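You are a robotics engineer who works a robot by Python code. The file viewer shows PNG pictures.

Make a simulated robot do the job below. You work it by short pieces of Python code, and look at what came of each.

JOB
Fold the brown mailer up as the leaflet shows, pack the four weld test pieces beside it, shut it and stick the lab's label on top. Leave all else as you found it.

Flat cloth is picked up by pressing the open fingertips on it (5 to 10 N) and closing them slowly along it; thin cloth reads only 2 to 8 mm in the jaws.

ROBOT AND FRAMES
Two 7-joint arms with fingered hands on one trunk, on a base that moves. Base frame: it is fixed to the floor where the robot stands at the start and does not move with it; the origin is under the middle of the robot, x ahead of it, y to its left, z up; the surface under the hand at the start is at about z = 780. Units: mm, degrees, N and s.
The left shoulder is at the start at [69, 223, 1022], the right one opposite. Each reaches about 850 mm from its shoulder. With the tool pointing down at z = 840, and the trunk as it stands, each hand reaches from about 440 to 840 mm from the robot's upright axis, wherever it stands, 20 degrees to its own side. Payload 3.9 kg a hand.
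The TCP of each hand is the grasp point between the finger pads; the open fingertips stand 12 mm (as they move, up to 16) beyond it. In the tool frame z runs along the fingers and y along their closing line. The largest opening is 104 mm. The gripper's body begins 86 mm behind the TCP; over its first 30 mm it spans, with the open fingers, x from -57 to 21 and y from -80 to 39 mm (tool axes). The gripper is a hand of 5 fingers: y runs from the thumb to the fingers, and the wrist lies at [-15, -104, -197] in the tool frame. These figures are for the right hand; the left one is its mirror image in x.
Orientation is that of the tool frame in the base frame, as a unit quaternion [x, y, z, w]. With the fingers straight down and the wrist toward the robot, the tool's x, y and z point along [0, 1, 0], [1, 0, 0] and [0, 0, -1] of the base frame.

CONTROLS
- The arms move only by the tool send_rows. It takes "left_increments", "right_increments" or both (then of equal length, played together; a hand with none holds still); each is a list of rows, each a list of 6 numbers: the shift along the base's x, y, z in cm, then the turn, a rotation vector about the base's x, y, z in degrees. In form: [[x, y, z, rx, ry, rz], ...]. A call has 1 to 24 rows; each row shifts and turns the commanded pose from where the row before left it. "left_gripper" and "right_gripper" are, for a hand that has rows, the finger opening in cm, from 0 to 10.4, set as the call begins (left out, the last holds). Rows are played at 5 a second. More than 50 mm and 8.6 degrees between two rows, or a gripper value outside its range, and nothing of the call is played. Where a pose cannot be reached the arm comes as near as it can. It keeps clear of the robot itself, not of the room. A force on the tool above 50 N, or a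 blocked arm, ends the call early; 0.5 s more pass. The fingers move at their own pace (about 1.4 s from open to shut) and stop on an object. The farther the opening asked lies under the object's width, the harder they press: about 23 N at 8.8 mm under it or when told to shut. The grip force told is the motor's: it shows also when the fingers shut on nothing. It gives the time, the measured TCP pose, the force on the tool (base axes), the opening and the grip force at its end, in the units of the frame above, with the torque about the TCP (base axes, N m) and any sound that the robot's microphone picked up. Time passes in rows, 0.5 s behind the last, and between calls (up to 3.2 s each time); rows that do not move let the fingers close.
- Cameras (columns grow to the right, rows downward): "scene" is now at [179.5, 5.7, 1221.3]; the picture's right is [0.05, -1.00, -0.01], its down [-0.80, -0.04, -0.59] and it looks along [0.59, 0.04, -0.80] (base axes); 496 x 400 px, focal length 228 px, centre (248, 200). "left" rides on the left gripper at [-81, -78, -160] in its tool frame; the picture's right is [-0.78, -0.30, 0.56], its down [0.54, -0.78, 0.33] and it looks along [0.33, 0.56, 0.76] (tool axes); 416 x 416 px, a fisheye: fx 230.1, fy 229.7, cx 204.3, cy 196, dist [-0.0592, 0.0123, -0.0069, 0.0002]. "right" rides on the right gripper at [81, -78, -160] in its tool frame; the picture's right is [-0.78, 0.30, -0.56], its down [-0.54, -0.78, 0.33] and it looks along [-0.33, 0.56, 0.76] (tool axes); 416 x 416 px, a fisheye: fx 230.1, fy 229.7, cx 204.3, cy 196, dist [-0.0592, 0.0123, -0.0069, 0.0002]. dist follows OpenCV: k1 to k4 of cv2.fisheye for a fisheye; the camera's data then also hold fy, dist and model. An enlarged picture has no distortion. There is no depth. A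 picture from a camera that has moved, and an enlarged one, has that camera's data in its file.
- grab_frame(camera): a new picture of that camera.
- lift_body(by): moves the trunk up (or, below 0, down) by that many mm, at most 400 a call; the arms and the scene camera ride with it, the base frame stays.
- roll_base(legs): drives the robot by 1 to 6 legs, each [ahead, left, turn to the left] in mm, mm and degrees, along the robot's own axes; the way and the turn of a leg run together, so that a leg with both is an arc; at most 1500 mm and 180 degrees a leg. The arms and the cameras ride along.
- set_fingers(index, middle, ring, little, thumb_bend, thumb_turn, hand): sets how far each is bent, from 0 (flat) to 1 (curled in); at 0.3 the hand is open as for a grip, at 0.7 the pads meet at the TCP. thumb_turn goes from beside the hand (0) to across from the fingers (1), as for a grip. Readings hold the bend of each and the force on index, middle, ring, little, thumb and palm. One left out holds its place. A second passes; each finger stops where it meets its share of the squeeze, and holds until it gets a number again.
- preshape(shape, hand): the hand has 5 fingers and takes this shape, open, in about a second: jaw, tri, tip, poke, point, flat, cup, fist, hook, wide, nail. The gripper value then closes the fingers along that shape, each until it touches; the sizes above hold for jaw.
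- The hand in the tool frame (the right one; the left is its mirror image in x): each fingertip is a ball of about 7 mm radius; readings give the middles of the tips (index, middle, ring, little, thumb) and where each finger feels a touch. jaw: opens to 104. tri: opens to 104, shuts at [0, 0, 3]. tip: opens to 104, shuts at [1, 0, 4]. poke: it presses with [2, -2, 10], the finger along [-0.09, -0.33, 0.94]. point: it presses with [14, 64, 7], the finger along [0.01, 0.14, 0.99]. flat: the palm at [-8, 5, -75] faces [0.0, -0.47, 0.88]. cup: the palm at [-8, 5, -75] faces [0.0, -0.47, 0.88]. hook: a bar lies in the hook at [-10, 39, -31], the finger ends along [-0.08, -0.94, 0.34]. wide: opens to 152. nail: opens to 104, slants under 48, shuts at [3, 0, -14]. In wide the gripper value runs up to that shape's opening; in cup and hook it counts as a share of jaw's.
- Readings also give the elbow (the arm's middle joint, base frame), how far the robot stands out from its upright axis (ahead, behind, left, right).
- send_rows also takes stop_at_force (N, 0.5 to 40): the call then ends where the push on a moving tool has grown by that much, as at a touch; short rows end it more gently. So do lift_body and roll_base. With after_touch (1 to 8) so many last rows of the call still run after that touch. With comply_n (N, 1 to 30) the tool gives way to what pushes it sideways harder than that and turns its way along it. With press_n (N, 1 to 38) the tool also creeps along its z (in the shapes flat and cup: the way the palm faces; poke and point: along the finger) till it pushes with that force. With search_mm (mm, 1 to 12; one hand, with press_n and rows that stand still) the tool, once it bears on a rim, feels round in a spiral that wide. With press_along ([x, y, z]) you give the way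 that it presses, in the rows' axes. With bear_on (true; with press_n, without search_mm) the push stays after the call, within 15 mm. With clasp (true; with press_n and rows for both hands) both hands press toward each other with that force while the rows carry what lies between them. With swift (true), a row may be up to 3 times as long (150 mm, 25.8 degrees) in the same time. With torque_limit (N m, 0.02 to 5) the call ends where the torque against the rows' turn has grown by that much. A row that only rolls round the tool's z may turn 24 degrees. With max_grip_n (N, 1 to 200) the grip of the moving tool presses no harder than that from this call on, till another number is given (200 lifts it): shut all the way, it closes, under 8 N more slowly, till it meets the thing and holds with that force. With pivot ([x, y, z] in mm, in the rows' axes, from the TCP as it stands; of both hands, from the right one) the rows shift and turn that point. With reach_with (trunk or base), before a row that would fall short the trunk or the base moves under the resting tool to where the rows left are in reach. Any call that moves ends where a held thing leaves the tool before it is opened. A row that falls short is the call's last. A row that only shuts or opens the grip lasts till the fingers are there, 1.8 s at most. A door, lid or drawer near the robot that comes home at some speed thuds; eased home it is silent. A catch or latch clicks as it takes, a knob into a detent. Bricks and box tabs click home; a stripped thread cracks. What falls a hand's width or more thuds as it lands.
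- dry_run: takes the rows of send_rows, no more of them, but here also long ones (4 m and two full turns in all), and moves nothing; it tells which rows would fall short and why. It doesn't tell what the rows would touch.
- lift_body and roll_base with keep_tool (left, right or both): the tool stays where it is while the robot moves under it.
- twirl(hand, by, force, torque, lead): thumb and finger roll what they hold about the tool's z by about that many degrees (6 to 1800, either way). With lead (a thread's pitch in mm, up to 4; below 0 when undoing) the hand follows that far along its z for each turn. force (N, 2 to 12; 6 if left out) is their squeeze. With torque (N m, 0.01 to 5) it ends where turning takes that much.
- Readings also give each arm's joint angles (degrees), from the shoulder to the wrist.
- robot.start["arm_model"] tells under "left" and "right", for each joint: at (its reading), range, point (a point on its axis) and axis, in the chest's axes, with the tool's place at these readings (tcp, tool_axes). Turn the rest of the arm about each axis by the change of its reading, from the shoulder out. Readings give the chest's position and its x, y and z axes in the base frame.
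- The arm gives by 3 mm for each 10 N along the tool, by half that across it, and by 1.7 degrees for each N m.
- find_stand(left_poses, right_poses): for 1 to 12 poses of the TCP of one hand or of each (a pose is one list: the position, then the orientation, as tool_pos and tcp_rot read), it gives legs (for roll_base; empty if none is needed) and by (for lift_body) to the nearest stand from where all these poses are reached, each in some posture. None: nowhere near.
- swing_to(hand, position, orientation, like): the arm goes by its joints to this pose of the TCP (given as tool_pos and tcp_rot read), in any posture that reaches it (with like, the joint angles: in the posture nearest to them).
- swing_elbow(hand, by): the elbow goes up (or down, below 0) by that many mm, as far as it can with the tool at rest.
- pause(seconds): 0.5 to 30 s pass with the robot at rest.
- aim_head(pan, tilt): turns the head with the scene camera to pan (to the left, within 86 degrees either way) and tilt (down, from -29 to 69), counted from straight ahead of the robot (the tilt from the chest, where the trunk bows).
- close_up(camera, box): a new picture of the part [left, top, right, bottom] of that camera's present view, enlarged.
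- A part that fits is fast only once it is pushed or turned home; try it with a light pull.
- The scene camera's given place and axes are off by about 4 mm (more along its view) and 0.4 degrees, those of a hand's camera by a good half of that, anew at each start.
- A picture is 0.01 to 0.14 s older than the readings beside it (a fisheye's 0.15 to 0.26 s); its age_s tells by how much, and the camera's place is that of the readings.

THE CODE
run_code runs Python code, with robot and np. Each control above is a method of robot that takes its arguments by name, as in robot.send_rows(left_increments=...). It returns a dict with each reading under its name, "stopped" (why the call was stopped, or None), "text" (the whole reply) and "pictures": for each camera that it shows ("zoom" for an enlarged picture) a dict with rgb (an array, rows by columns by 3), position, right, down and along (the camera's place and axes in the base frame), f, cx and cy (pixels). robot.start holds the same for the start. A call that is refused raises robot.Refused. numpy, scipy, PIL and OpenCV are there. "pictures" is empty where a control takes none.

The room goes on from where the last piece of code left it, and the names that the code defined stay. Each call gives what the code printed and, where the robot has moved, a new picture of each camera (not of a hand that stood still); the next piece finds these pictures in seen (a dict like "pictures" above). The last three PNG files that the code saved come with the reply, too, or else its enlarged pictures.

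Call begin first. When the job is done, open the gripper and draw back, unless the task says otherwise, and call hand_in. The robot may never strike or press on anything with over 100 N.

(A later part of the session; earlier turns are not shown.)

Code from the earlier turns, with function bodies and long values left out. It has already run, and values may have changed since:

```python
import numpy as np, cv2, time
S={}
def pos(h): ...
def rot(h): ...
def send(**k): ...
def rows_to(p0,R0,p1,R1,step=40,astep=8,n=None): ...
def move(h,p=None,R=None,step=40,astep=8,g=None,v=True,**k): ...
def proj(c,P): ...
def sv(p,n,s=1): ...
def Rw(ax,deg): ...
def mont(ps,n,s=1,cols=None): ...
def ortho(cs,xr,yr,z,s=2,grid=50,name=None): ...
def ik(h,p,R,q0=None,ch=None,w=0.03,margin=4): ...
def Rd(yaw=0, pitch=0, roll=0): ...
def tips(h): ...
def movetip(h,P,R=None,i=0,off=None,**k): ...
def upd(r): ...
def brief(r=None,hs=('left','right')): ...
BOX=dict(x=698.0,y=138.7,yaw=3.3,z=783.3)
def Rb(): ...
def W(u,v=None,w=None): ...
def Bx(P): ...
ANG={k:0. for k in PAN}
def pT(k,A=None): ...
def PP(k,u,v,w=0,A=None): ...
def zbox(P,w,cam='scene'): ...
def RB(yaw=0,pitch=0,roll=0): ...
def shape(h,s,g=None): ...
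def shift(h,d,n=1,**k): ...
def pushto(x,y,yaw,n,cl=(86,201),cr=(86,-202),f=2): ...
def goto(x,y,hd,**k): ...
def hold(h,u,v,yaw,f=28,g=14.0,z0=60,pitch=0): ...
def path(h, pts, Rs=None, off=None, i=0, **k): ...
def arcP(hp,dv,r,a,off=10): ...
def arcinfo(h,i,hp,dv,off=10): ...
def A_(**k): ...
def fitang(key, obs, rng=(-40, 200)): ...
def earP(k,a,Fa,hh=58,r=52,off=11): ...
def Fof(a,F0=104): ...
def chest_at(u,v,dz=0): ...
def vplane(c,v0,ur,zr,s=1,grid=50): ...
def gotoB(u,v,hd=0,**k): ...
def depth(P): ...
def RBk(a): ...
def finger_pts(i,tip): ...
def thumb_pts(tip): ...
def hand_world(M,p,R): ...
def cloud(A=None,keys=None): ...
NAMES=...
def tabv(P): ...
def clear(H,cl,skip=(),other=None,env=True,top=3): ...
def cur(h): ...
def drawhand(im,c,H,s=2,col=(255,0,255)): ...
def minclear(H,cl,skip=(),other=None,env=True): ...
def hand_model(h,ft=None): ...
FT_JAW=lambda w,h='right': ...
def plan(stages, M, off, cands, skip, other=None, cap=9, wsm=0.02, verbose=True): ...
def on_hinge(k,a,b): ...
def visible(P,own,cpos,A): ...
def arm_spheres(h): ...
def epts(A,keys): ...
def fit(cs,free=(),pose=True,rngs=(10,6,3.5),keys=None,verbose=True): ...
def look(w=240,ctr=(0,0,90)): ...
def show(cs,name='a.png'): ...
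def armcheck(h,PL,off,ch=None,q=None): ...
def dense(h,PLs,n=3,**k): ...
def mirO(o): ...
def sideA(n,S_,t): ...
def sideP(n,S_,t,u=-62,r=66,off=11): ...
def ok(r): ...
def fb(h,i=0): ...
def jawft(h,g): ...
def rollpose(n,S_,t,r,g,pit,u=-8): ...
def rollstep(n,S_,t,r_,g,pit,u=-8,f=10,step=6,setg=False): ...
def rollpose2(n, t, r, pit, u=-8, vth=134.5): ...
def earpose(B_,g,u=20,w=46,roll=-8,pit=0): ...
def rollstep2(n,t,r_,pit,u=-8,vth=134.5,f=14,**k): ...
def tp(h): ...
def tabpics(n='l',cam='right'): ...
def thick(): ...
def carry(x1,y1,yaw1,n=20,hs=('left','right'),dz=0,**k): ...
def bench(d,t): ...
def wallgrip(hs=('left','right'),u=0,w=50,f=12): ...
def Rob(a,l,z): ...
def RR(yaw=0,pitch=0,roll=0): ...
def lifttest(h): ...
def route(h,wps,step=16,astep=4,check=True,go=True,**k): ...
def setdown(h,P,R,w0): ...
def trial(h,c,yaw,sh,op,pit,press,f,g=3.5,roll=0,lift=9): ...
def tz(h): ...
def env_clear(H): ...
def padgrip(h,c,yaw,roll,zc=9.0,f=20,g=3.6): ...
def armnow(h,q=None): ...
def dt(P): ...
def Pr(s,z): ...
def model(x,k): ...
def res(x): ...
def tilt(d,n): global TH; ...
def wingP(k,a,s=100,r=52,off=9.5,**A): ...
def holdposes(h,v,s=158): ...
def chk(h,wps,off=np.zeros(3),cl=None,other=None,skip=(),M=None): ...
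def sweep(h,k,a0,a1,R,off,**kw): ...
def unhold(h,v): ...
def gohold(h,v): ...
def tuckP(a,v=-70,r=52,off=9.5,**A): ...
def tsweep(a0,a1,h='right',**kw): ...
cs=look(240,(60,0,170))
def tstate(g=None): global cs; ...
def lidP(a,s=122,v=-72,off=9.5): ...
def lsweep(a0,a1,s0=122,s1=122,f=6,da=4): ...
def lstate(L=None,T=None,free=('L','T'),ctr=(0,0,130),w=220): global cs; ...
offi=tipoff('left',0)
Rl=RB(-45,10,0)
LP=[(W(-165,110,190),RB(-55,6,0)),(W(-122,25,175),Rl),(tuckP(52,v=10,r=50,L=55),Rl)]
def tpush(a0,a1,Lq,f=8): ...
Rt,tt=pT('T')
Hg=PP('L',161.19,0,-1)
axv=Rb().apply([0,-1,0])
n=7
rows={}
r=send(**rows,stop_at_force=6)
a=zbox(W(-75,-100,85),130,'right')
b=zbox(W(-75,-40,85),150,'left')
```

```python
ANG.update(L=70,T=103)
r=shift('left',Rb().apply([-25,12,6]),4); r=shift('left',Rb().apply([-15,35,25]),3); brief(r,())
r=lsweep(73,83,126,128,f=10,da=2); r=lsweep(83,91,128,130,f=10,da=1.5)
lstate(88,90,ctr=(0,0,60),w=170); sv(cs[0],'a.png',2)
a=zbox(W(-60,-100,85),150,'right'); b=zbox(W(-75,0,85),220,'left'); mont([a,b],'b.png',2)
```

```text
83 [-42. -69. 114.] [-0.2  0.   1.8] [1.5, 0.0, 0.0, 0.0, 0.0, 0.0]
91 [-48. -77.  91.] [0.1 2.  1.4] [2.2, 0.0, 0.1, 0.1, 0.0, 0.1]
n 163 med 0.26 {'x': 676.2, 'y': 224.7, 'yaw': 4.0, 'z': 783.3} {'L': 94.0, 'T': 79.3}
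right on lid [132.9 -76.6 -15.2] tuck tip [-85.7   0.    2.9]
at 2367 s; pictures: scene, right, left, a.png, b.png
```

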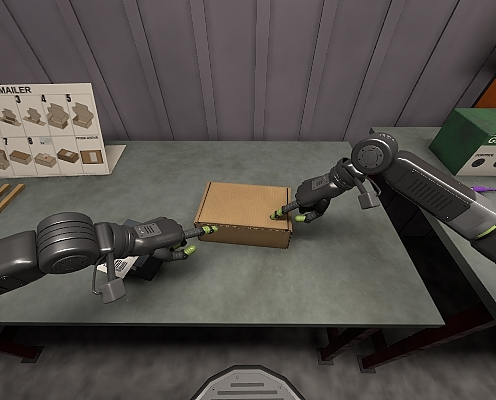

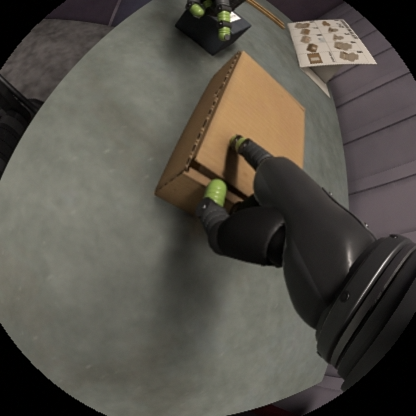

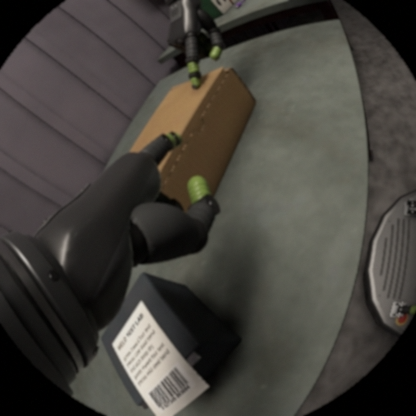

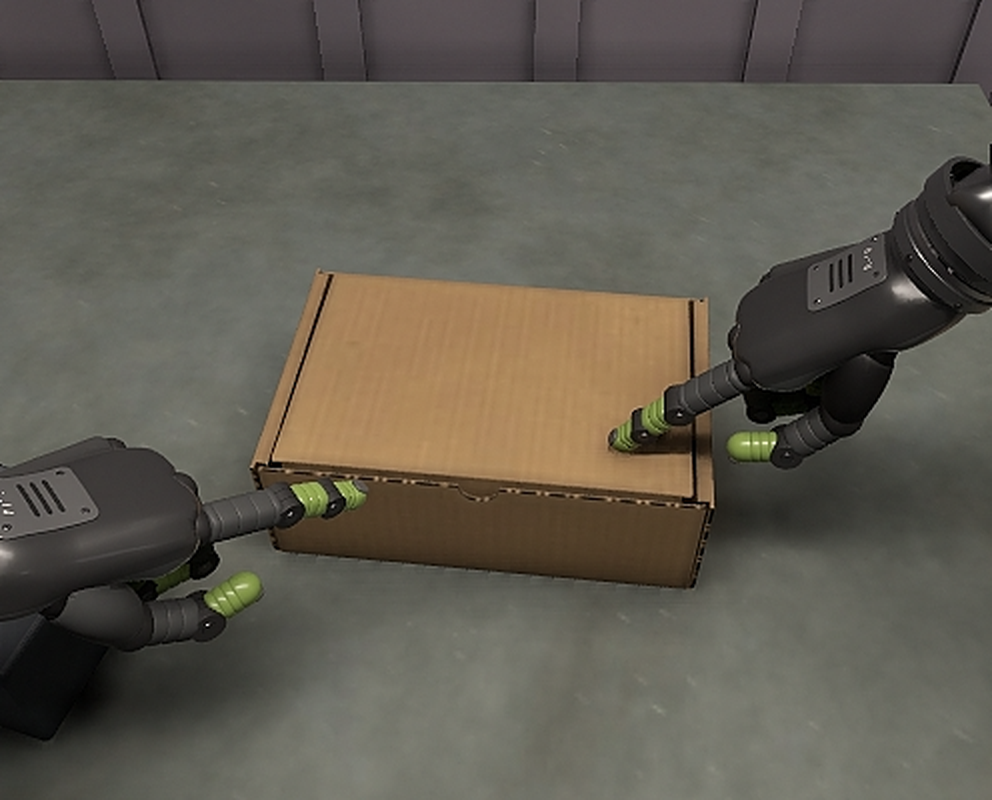

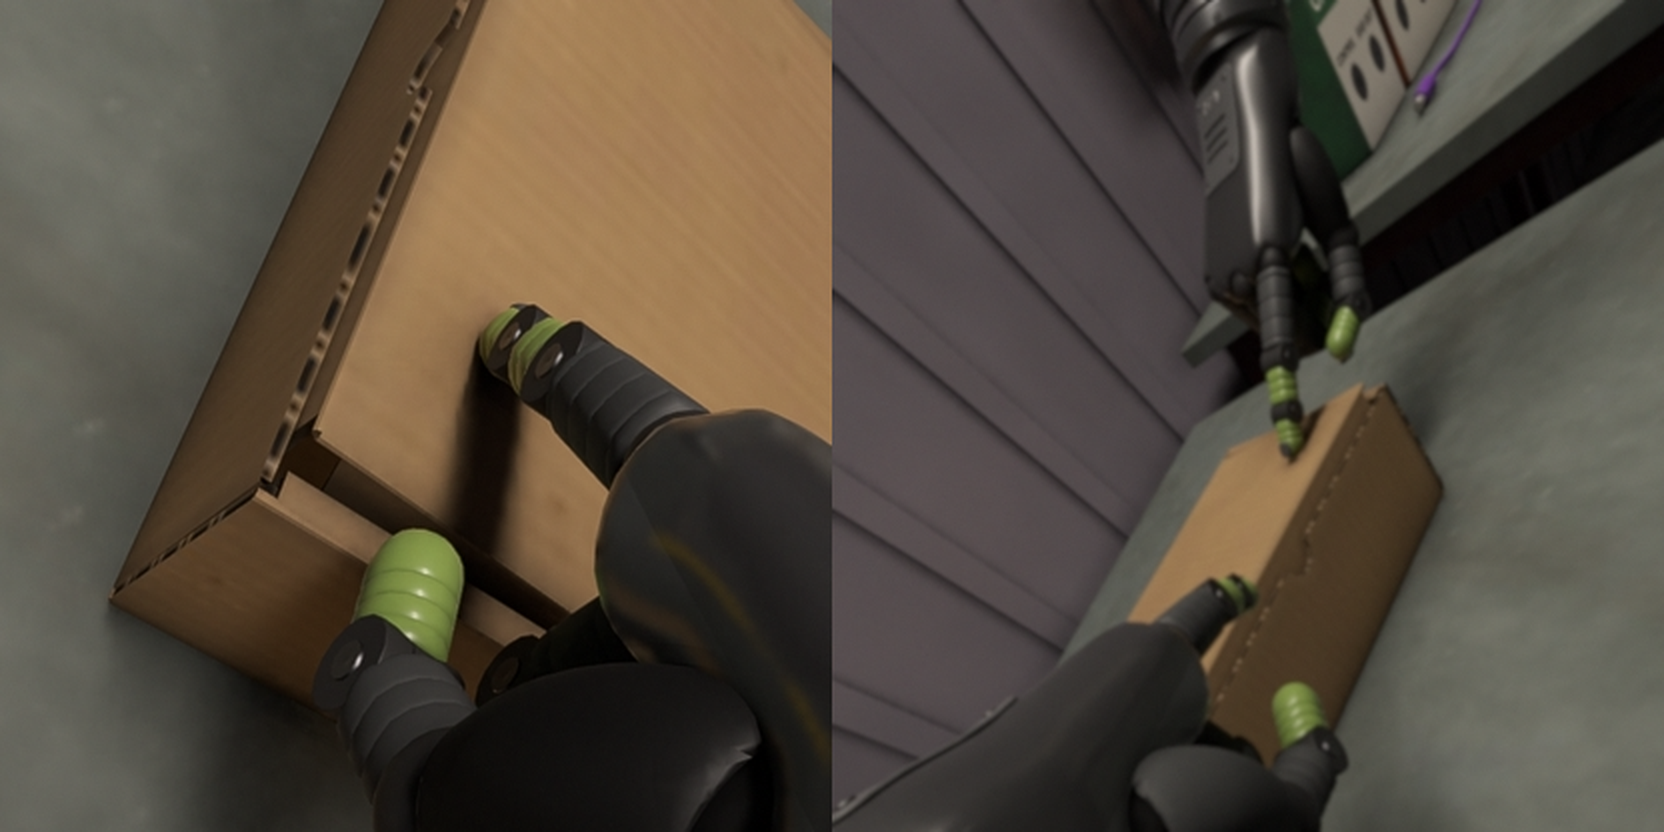

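```python
ANG.update(L=88,T=91); BOX.update(x=674,y=225.2,yaw=4.2)
for i in range(7):
    r=shift('right',[0,0,-2],2); print(Bx(tips('right')[0]).round(1),S['right_force'],S['right_finger forces'])
    if sum(S['right_finger forces'])>6: break
upd(robot.pause(seconds=2))
a=zbox(W(-60,-100,85),150,'right'); b=zbox(W(-75,-40,85),130,'left')
r=shift('right',[0,0,30],10); upd(robot.pause(seconds=3))
a2=zbox(W(-60,-100,85),150,'right'); b2=zbox(W(-75,-40,85),130,'left'); mont([a,b,a2,b2],'b.png',2,2)
```

```text
[-45.7 -73.   93.2] [-0.2, 0.7, 0.6] [0.1, 0.0, 0.0, 0.1, 0.1, 0.0]
[-47.3 -72.2  90.6] [-0.4, -0.5, 1.9] [1.3, 0.0, 0.1, 0.0, 0.1, 0.0]
[-48.9 -74.3  87.5] [0.4, 0.7, 2.2] [2.2, 0.0, 0.0, 0.0, 0.1, 0.0]
[-46.4 -69.   90.5] [-0.3, 0.5, 0.0] [0.0, 0.0, 0.0, 0.0, 0.1, 0.0]
[-46.1 -75.9  82. ] [-0.3, -0.1, 2.4] [2.0, 0.0, 0.0, 0.0, 0.1, 0.1]
[-46.8 -70.5  84.8] [0.9, 0.9, 1.0] [0.4, 0.0, 0.0, 0.0, 0.0, 0.0]
[-45.1 -73.2  83.1] [-1.6, 2.2, 3.3] [3.0, 0.0, 0.1, 0.1, 0.1, 0.1]
at 2381 s; pictures: scene, right, b.png
```

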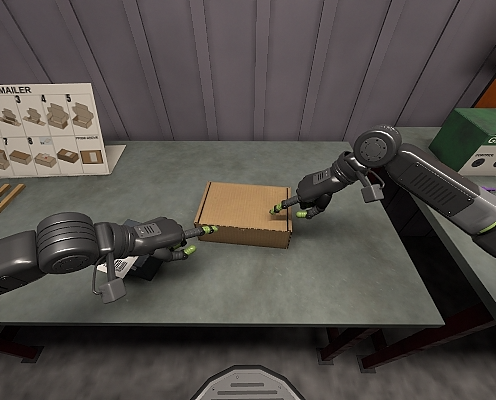

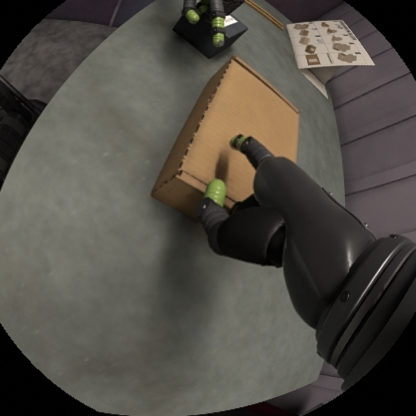

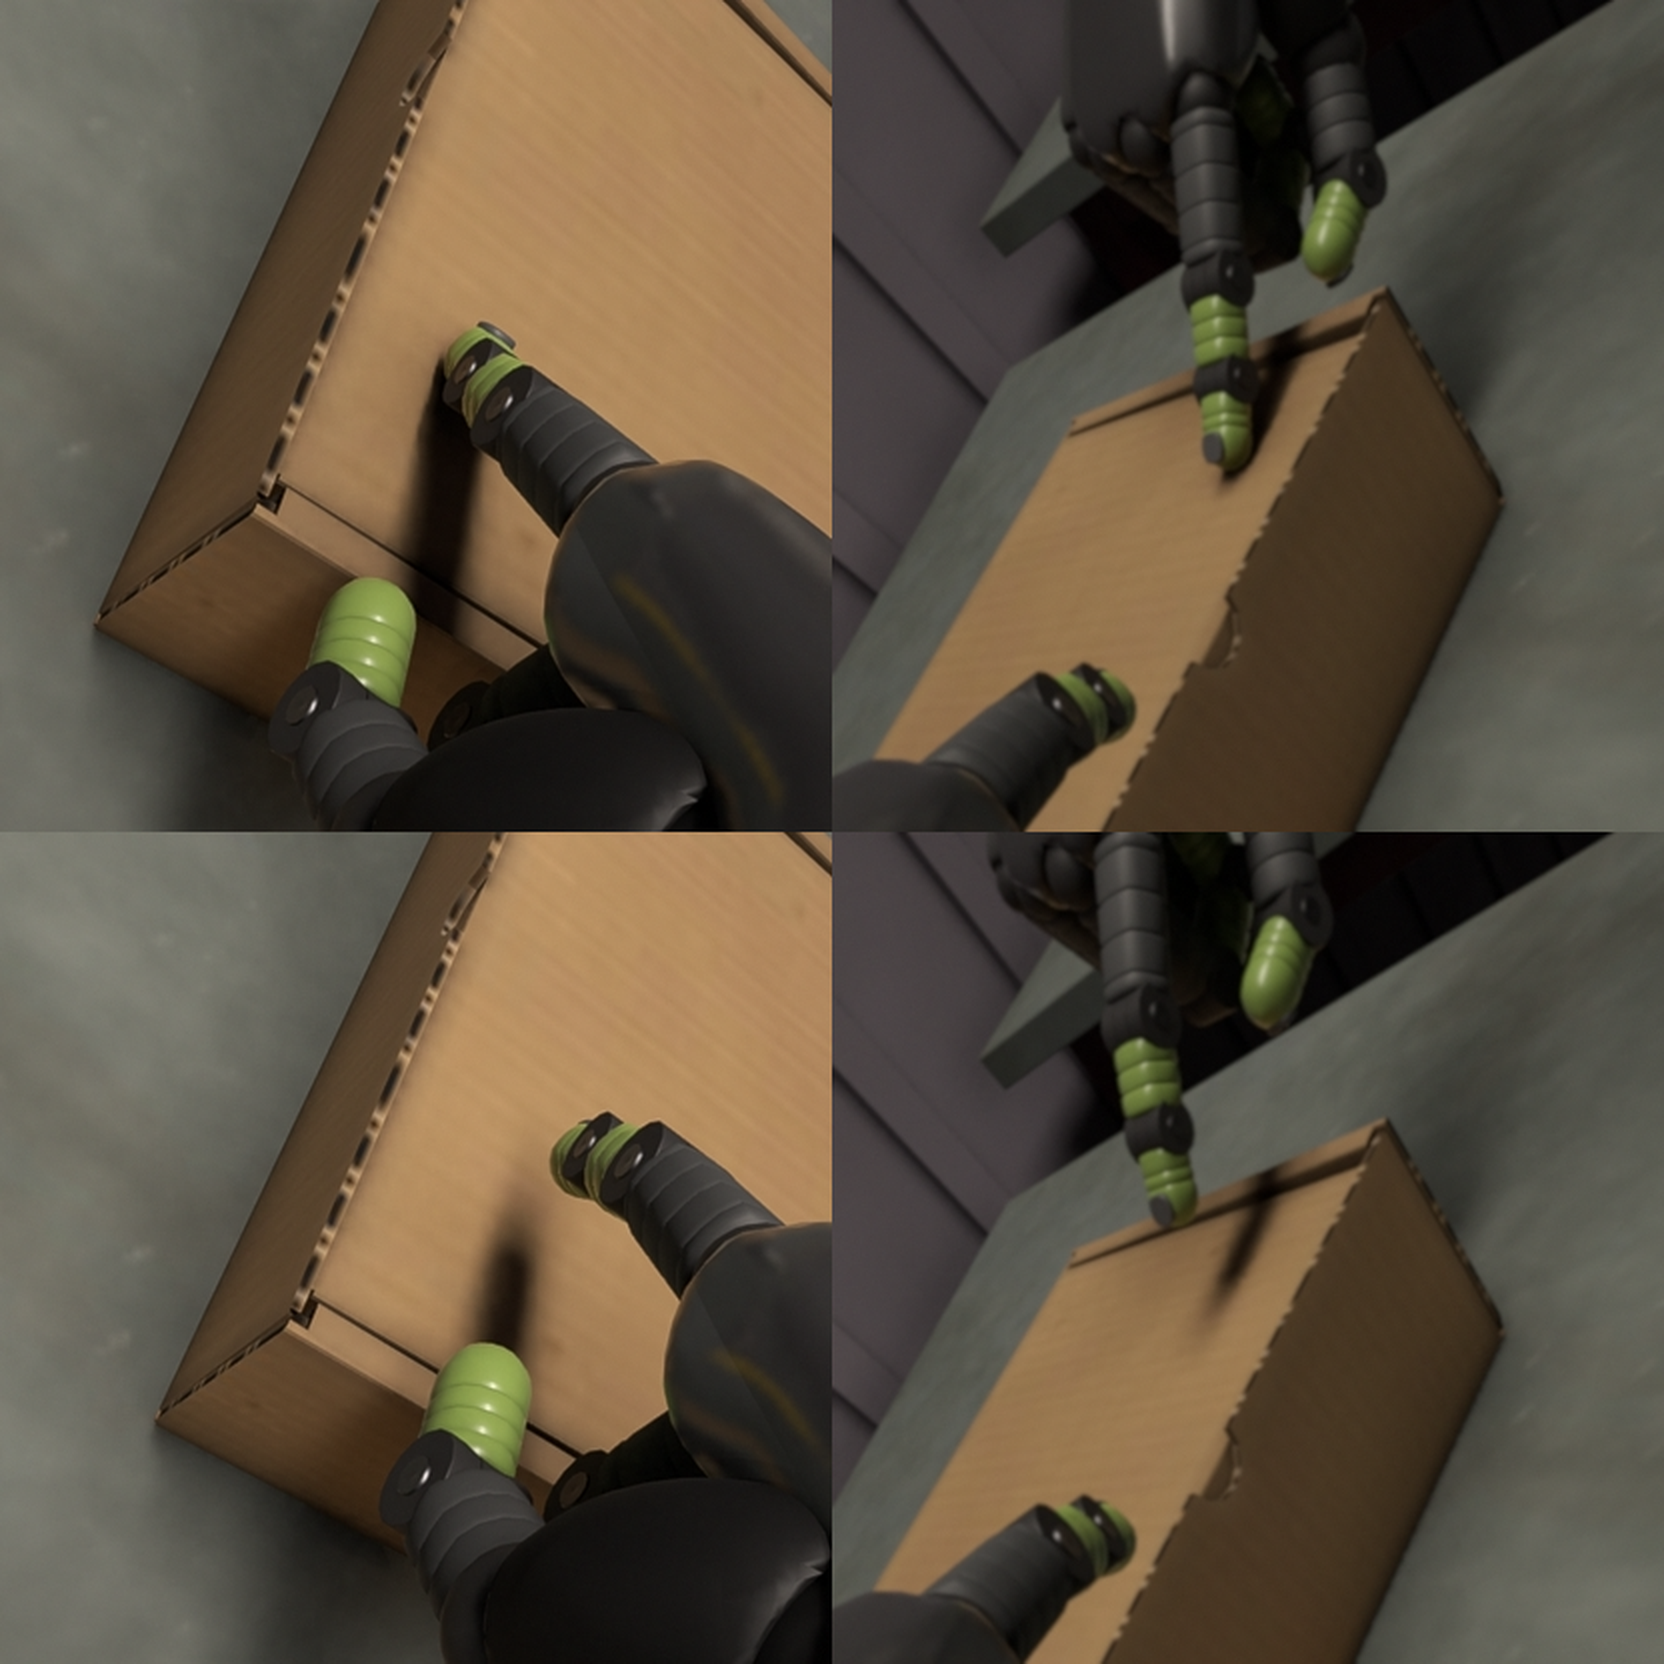

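```python
ANG.update(L=91.5,T=89)
ok(move('right',Rob(430,-300,1010),RR(60,0),v=False,step=25))
ok(move('left',[430,560,1010],Rd(-30,10),v=False,step=25)); shape('left','tri',4.0); shape('left','tri',4.0)
upd(robot.aim_head(pan=25,tilt=48))
cs_=zbox([480,478,855],110,'scene'); cl_=zbox([470,478,850],200,'left')
sv(cs_,'a.png',2); sv(cl_,'b.png',2.2); o=ortho(cs_,(400,590),(390,560),855.4,5,10,'c.png')
```

```text
at 2395 s; pictures: scene, right, left, a.png, b.png, c.png
```

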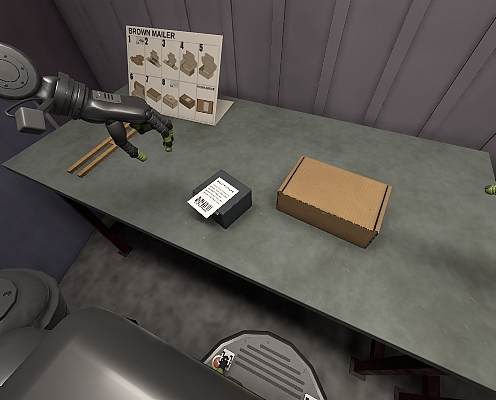

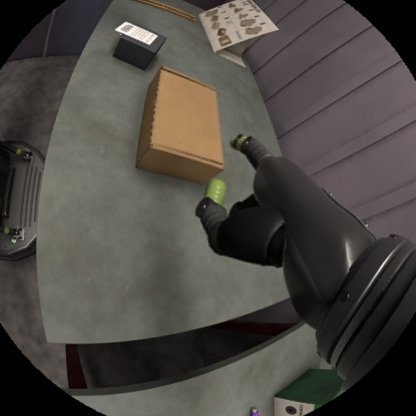

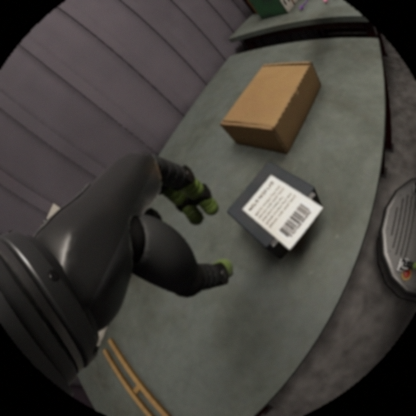

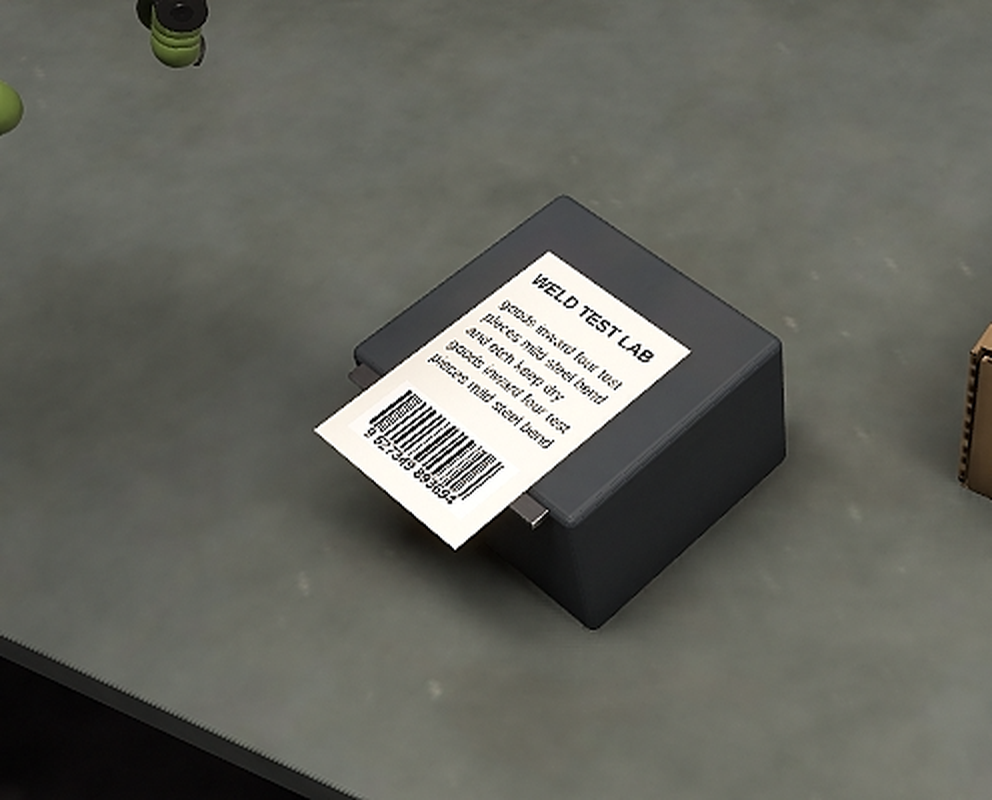

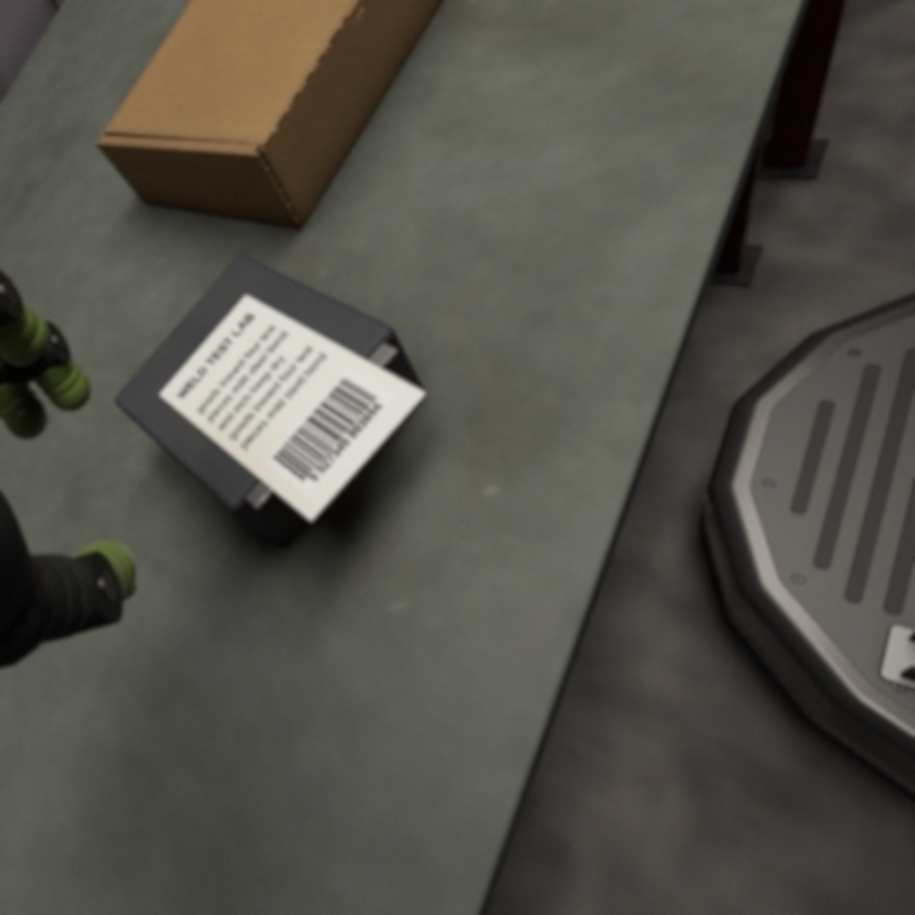

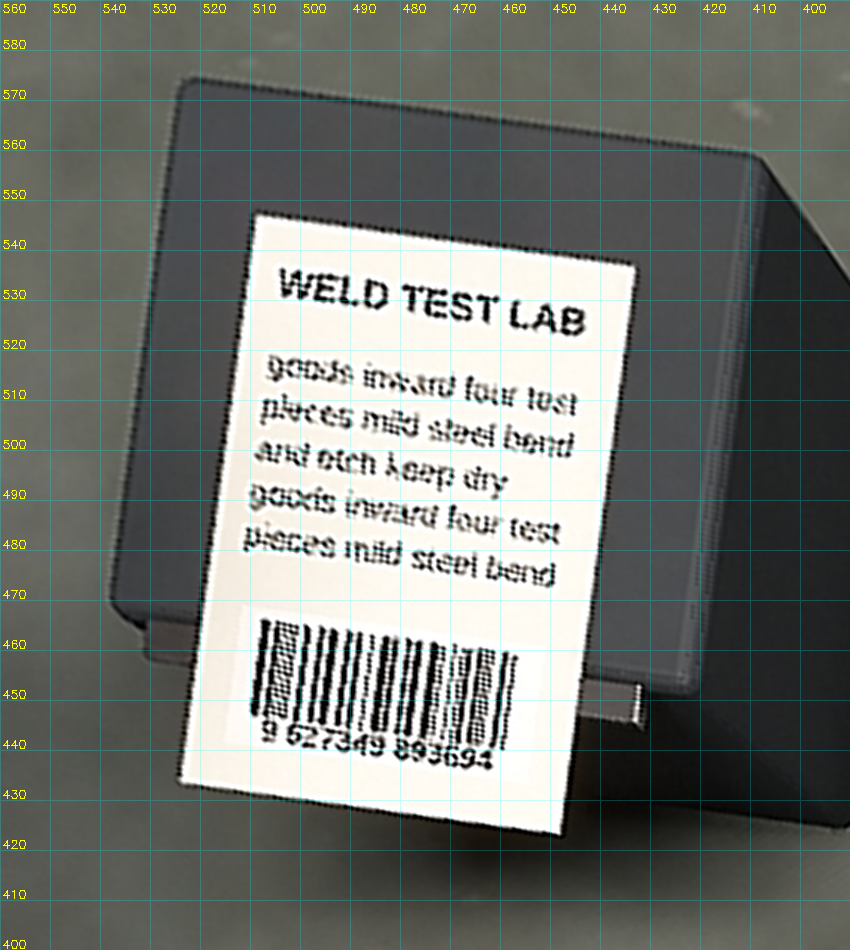

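```python
p=bench(-500,600); goto(p[0],p[1],5.0)
r=upd(robot.lift_body(by=-90)); brief(r,()); upd(robot.aim_head(pan=15,tilt=35)); print(S['chest position'],S['trunk travel left (down, up)'])
YL=-7.7; eL=np.array([np.cos(np.radians(YL)),np.sin(np.radians(YL)),0]); NE=np.array([428.1,486,855.4])
Ml=hand_model('left'); print(np.round(S['left_fingertips'],1))
for pit in (70,80,88):
    Rq=Rd(YL,pit); P=NE+eL*11
    H=hand_world(Ml,P,Rq); d={}
    for k,v in env_clear(H).items(): d[k]=(NAMES[int(H[v.argmin(),4])],round(float(v.min()),1))
    q,e=ik('left',P,Rq); print(pit,d,e); armnow('left',q)
    print(robot.dry_run(left_increments=[[float(x) for x in r_] for r_ in rows_to(pos('left'),rot('left'),P-eL*80,Rq,60,25)])['text'][:400])
print([(round(j['range'][0]),round(j['range'][1])) for j in robot.start['arm_model']['left']['joints']] if 'joints' in robot.start['arm_model']['left'] else robot.start['arm_model']['left'].keys())
```

```text
base [-119.5, 246.5, 4.8]
[-87.9, 249.9, 1026.9] [-148.0, 243.0]
[[ -9.1  27.1   4.3]
 [  9.4  26.8   3.5]
 [ 25.   -7.2 -54.6]
 [ 35.8  -8.6 -62. ]
 [ -0.5 -27.8   3.1]]
70 {'table': ('t3', 39.7), 'neigh': ('cam', 736.5), 'disp': ('t3', -8.0)} 0.0
left [ 43.  57. -59. 119. 116.  47. -66.] [ 16. 748. 860.] {'table': 78, 'neigh': 820, 'disp': 161}
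every row is in reach
left fingertips at the last pose, as now bent (base frame): [[369.0, 483.0, 879.0], [372.0, 501.0, 879.0], [308.0, 526.0, 868.0], [302.0, 538.0, 869.0], [351.0, 495.0, 828.0]]
80 {'table': ('flange', 25.7), 'neigh': ('cam', 734.3), 'disp': ('t3', -8.0)} 0.0
left [ 37.  52. -55. 113.  96.  50. -54.] [ 11. 731. 832.] {'table': 62, 'neigh': 818, 'disp': 152}
every row is in reach
left fingertips at the last pose, as now bent (base frame): [[365.0, 484.0, 881.0], [368.0, 502.0, 881.0], [306.0, 526.0, 858.0], [301.0, 538.0, 858.0], [356.0, 494.0, 827.0]]
88 {'table': ('flange', 9.1), 'neigh': ('cam', 732.0), 'disp': ('t3', -8.0)} 0.0
left [ 38.  50. -58. 106.  84.  56. -44.] [ 19. 721. 822.] {'table': 50, 'neigh': 816, 'disp': 142}
every row is in reach
left fingertips at the last pose, as now bent (base frame): [[361.0, 484.0, 882.0], [364.0, 502.0, 882.0], [307.0, 526.0, 850.0], [301.0, 538.0, 849.0], [360.0, 494.0, 827.0]]
dict_keys(['at', 'range', 'point', 'axis', 'slides', 'tcp', 'tool_axes'])
at 2400 s; pictures: scene, right, left
```

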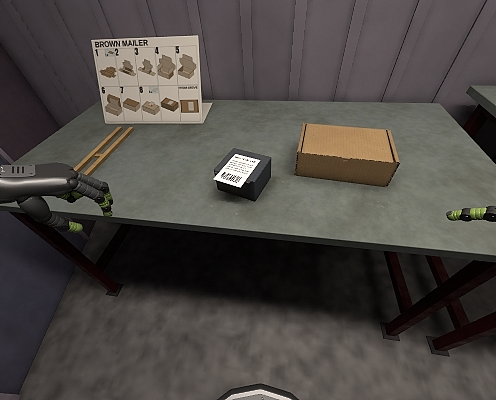

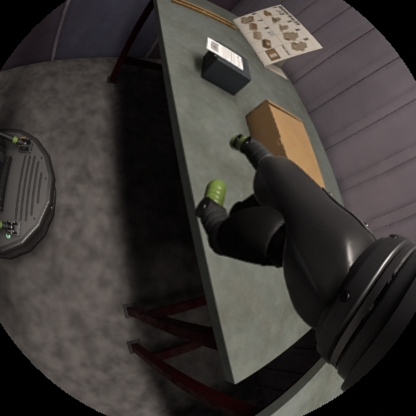

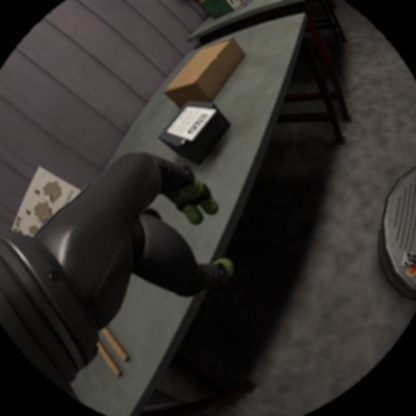

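```python
Rq=Rd(YL,80); WP=[(np.array([300,520,900]),Rd(-12,45)),(NE-eL*100,Rq),(NE-eL*45,Rq)]
chk('left',WP,other=cur('right'))
for P,R_ in WP: ok(move('left',P,R_,v=False,step=20,astep=5,g=3.0))
armnow('left'); print(np.round(S['left_fingertips'],1))
cl_=zbox(NE+eL*20,110,'left'); cs_=zbox(NE+eL*20,60,'scene'); mont([cl_,cs_],'a.png',2)
print(proj(cl_,np.array([[433.3,524.3,855.4],[423,447.6,855.4],[536.5,432.8,855.4]]))*2, proj(cs_,np.array([[433.3,524.3,855.4],[423,447.6,855.4],[536.5,432.8,855.4]]))*2)
```

```text
[-351.  321.  117.] [('t3-table', 104.9), ('m3-disp', 114.5), ('m3-table', 146.2)] [ 43.  96. -50. 140. 153.  27. -68.] 45.7
[-324.  299.   72.] [('t3-table', 42.0), ('i3-disp', 83.9), ('m3-disp', 106.3)] [ 28.  68. -62. 129.  91.  65. -53.] 0.0
[-270.  287.   72.] [('i3-disp', 33.6), ('t2-table', 38.3), ('t3-table', 38.9)] [ 34.  61. -61. 122.  95.  58. -54.] 0.0
  | left hand out of reach, approached as far as the arm can: row 6 (row 6: joint 4 at its end (1 is at the shoulder); short by 5.0 mm and 1.0 degrees)
left pos [267.6 569.3 906.6] tip [283.4 553.4 915.1] F [0.4, -0.4, -0.3] gap 30.8 ff [0.1, 0.1, 0.0, 0.0, 0.1, 0.0] J [27, 130, -40, 144, 116, 22, -14] touch None
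right pos [332.2 -14.2 921. ] tip [361.7  77.2 945.9] F [-1.4, 0.9, 0.2] gap 50.2 ff [0.1, 0.1, 0.0, 0.0, 0.0, 0.0] J [62, 71, -22, 114, 105, -87, -20] touch None
Traceback (most recent call last):
  File "code286", line 4, in <module>
    for P,R_ in WP: ok(move('left',P,R_,v=False,step=20,astep=5,g=3.0))
                    ~~^^^^^^^^^^^^^^^^^^^^^^^^^^^^^^^^^^^^^^^^^^^^^^^^^
  File "code94", line 5, in ok
    brief(r); raise RuntimeError(r.get('stopped') or bad[0])
              ^^^^^^^^^^^^^^^^^^^^^^^^^^^^^^^^^^^^^^^^^^^^^^
RuntimeError: left hand out of reach, approached as far as the arm can: row 6 (row 6: joint 4 at its end (1 is at the shoulder); short by 5.0 mm and 1.0 degrees)
at 2403 s; pictures: scene, left
```

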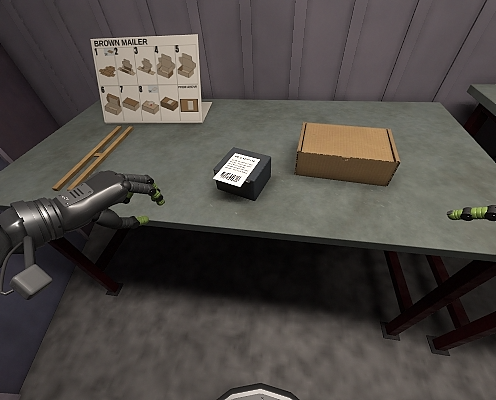

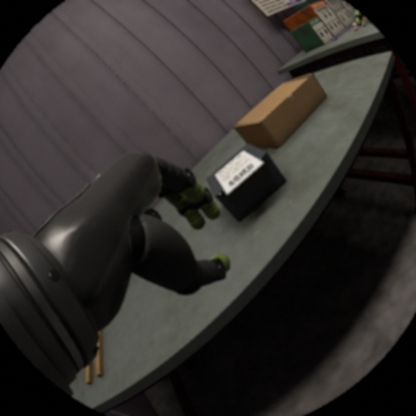

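```python
r=upd(robot.roll_base(legs=[[-150,0,0]],keep_tool='left')); brief(r,('left',)); armnow('left')
P=NE-eL*170+[0,0,15]
print(robot.dry_run(left_increments=[[float(x) for x in r_] for r_ in rows_to(pos('left'),rot('left'),P,Rq,30,8)])['text'][:300])
print(ik('left',P,Rq))
```

```text
left pos [268.5 569.  906.2] tip [284.3 553.1 914.7] F [1.1, 0.0, -0.7] gap 30.8 ff [0.0, 0.0, 0.0, 0.0, 0.1, 0.0] J [-10, 127, 0, 118, 126, 17, -13] touch None
left [-10. 127.   0. 118. 126.  17. -13.] [-143.  729. 1196.] {'table': 285, 'neigh': 954, 'disp': 347}
every row is in reach
left fingertips at the last pose, as now bent (base frame): [[266.0, 498.0, 893.0], [268.0, 516.0, 893.0], [207.0, 541.0, 874.0], [204.0, 552.0, 874.0], [259.0, 509.0, 848.0]]
(array([ 16.5,  52.3, -30. , 118.5,  89. ,  37.9, -49.6]), 0.0)
at 2407 s; pictures: scene, right
```

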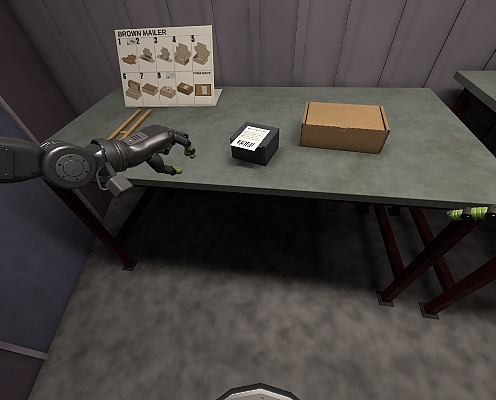

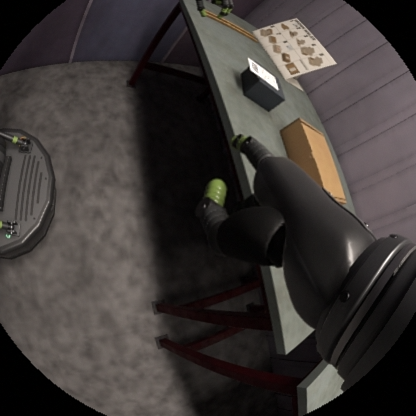

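```python
r=upd(robot.swing_elbow(hand='left',by=-260)); brief(r,()); armnow('left')
ok(move('left',P,Rq,v=False,step=20,astep=5)); armnow('left')
print(ik('left',NE+eL*11,Rq),ik('left',NE-eL*45,Rq))
```

```text
| left hand out of reach, approached as far as the arm can: row 1
left [-12. 117.   8. 118. 158.   9. -52.] [-160.  757. 1150.] {'table': 284, 'neigh': 953, 'disp': 347}
left [-66. 130.  25. 120. 118.  98. -36.] [ -17.  722. 1045.] {'table': 236, 'neigh': 893, 'disp': 334}
(array([-62. , 143. ,  31.1,  95. , 132.9,  75. , -21.1]), 61.1) (array([-62. , 143. ,  26. , 101.5, 132.1,  85.6, -22.4]), 36.4)
at 2410 s; pictures: scene, left
```

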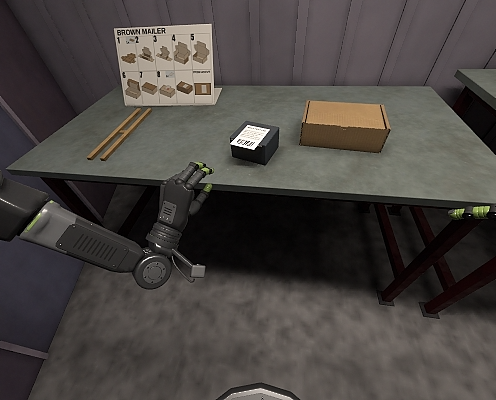

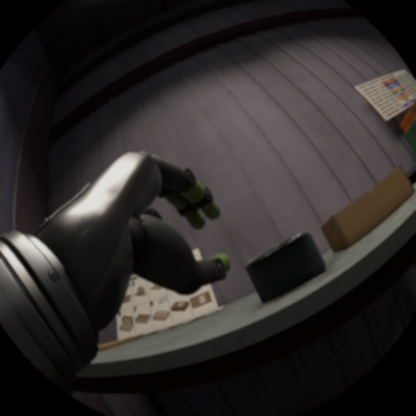

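```python
P2=P+[-30,0,130]
ok(move('left',P2,Rq,v=False,step=25)); armnow('left')
q,e=ik('left',P2,Rq,np.array([30,50,-45,120,95,30,-55.])); print(q,e)
r=upd(robot.swing_to(hand='left',position=[float(x) for x in P2],orientation=Rq.as_quat().tolist(),like=[float(x) for x in q])); brief(r,('left',)); armnow('left')
```

```text
left [-38. 117.  20. 137. 125.  81. -43.] [-111.  759. 1109.] {'table': 303, 'neigh': 906, 'disp': 372}
[ 32.5  71.8 -35.6 136.5 123.5  47.  -66.8] 0.0
left pos [ 229.   507.9 1000.6] tip [ 234.9  498.  1021.6] F [0.9, -0.6, -1.2] gap 30.8 ff [0.0, 0.0, 0.0, 0.1, 0.0, 0.1] J [-38, 117, 20, 137, 125, 81, -43] touch None
left [-38. 117.  20. 137. 125.  81. -43.] [-112.  759. 1109.] {'table': 302, 'neigh': 907, 'disp': 372}
at 2413 s; pictures: scene, left
```

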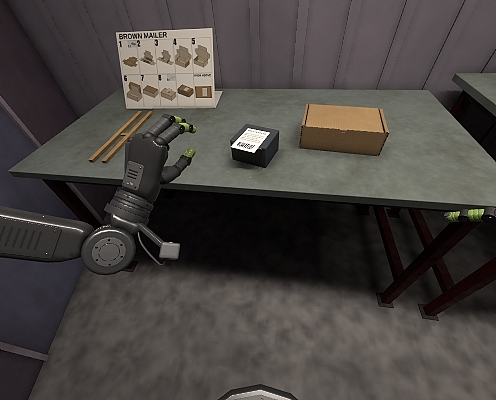

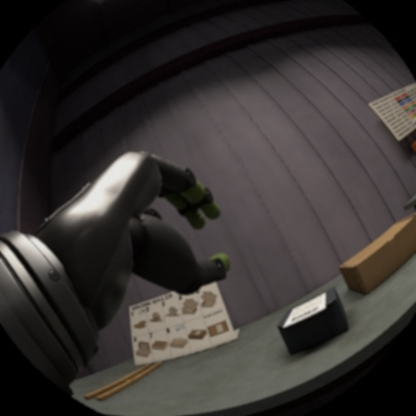

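```python
for i in range(3):
    r=upd(robot.swing_elbow(hand='left',by=-90)); brief(r,()); armnow('left')
```

```text
left [-66. 103.  55. 137. 123.  66. -53.] [-150.  783. 1031.] {'table': 302, 'neigh': 908, 'disp': 372}
  | left hand out of reach, approached as far as the arm can: row 1
left [-66. 103.  55. 137. 123.  66. -53.] [-151.  783. 1031.] {'table': 302, 'neigh': 908, 'disp': 372}
  | left hand out of reach, approached as far as the arm can: row 1
left [-66. 103.  55. 137. 123.  66. -53.] [-151.  783. 1031.] {'table': 302, 'neigh': 908, 'disp': 372}
at 2416 s; pictures: scene
```

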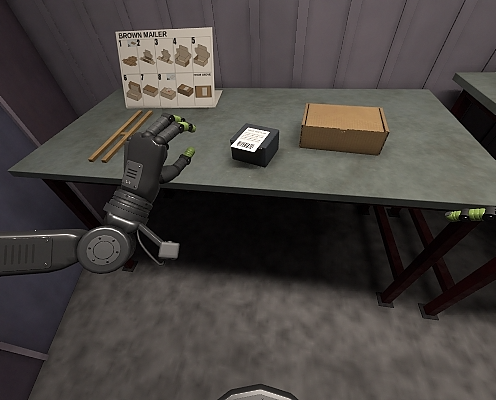

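```python
P3=P2+[30,-30,10]; R3=Rd(YL,65)
q,e=ik('left',P3,R3,np.array([50,50,-55,120,95,30,-55.])); print(q,e)
try:
    r=upd(robot.swing_to(hand='left',position=[float(x) for x in P3],orientation=R3.as_quat().tolist(),like=[float(x) for x in q])); brief(r,('left',)); armnow('left')
except robot.Refused as ex: print(ex)
```

```text
[ 87.9  72.4 -80.2 137.6 160.   53.3 -81.7] 0.2
left pos [ 259.8  478.9 1010.9] tip [ 270.9  468.2 1029.3] F [-0.7, 0.2, 0.7] gap 30.9 ff [0.0, 0.0, 0.1, 0.0, 0.0, 0.1] J [86, 72, -77, 138, 162, 53, -84] touch None
left [ 86.  72. -77. 138. 162.  53. -84.] [-128.  776.  993.] {'table': 326, 'neigh': 882, 'disp': 369}
at 2421 s; pictures: scene, left
```

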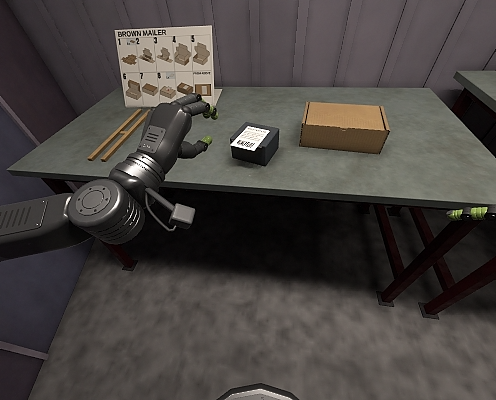

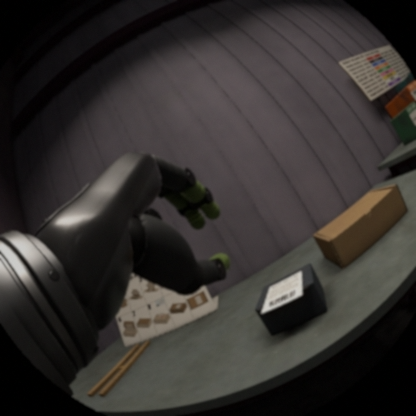

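```python
r=upd(robot.swing_elbow(hand='left',by=-80)); brief(r,()); armnow('left')
WP=[(NE-eL*130+[0,0,25],Rq),(NE-eL*45,Rq),(NE+eL*11,Rq)]
chk('left',WP)
for P_,R_ in WP[:2]: ok(move('left',P_,R_,v=False,step=15,astep=4)); armnow('left')
print(np.round(S['left_fingertips'],1))
cl_=zbox(NE+eL*10,150,'left'); cs_=zbox(NE+eL*20,45,'scene'); mont([cl_,cs_],'a.png',2)
Q=np.array([[433.3,524.3,855.4],[423,447.6,855.4],[536.5,432.8,855.4],[547.5,509,855.4]])
print(proj(cl_,Q)*2, proj(cs_,Q)*2+[992,0])
```

```text
| left hand out of reach, approached as far as the arm can: row 1
left [ 78.  72. -68. 138. 163.  52. -87.] [-129.  775.  979.] {'table': 326, 'neigh': 881, 'disp': 369}
[-353.  305.   97.] [('t3-table', 80.8), ('m3-disp', 118.9), ('t3-disp', 133.6)] [ 63.  62. -83. 113. 105.  61. -47.] 0.0
[-270.  287.   72.] [('m3-disp', 31.1), ('t2-table', 42.9), ('t3-table', 56.5)] [ 67.  49. -83.  93. 102.  56. -40.] 0.0
[-215.  276.   72.] [('t3-disp', -8.0), ('m3-disp', 20.0), ('flange-table', 25.7)] [ 70.  41. -83.  80. 101.  53. -34.] 0.0
left [ 54.  62. -72. 114. 103.  57. -49.] [-119.  749.  896.] {'table': 200, 'neigh': 874, 'disp': 294}
left [ 58.  49. -71.  95.  98.  51. -41.] [-66. 709. 865.] {'table': 120, 'neigh': 841, 'disp': 213}
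[[ -9.1  21.9   3.5]
 [  9.   22.2   4.9]
 [ 25.5  -6.9 -56.5]
 [ 36.2  -7.7 -61.3]
 [  0.2 -22.8   3.4]]
[[214.52143024 434.69159377]
 [505.31831901 269.33619057]
 [600.21915631 308.4447076 ]
 [387.54634715 422.74150567]] [[1220.97753251  414.71188423]
 [1649.63672332  518.18882208]
 [1931.18581417  160.09780316]
 [1536.34747238   77.65897844]]
at 2426 s; pictures: scene, left, a.png
```

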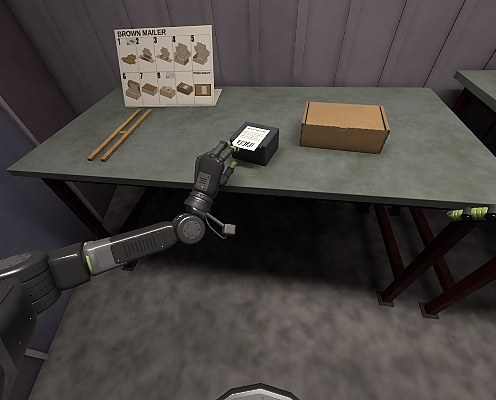

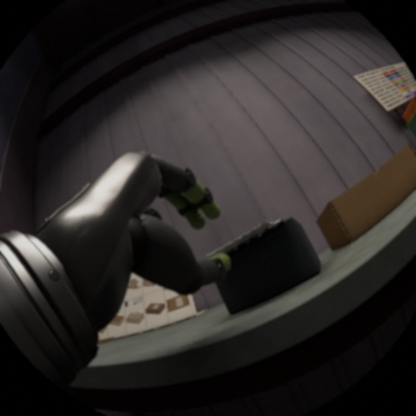

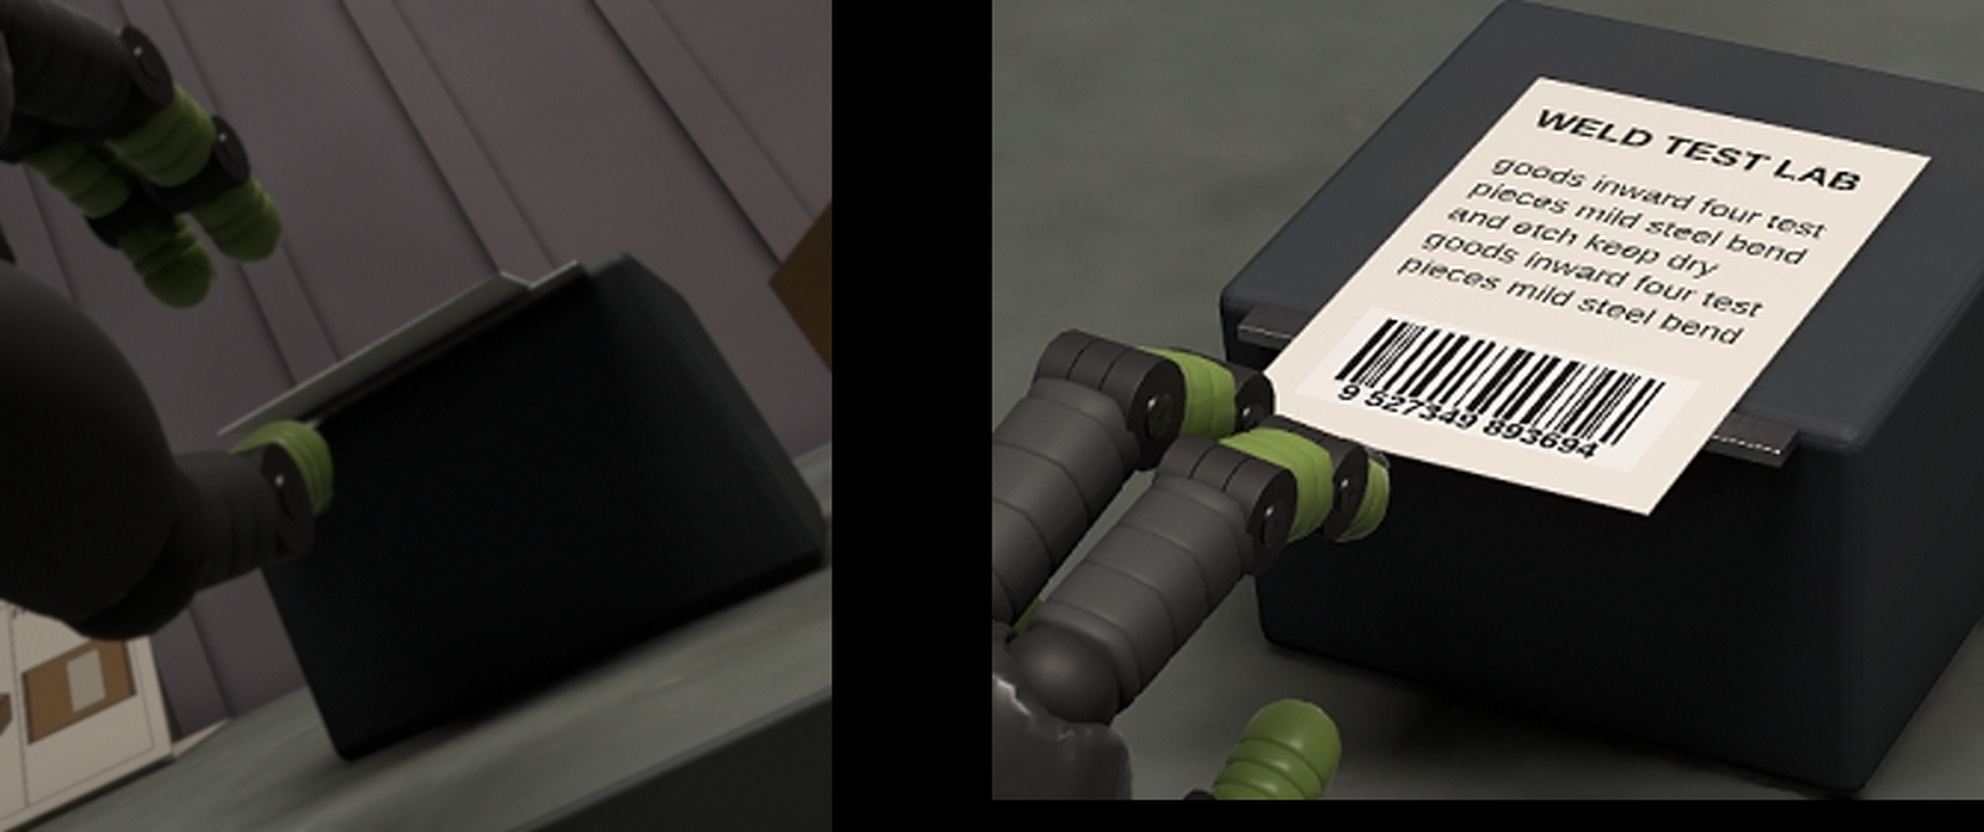

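```python
print(NE, eL, YL, pos('left'), pos('right'))
```

```text
[428.1 486.  855.4] [ 0.9909832  -0.13398619  0.        ] -7.7 [381.  493.3 855.6] [185.1 -27.  920.4]
at 2426 s; pictures: none, as the robot has not moved
```

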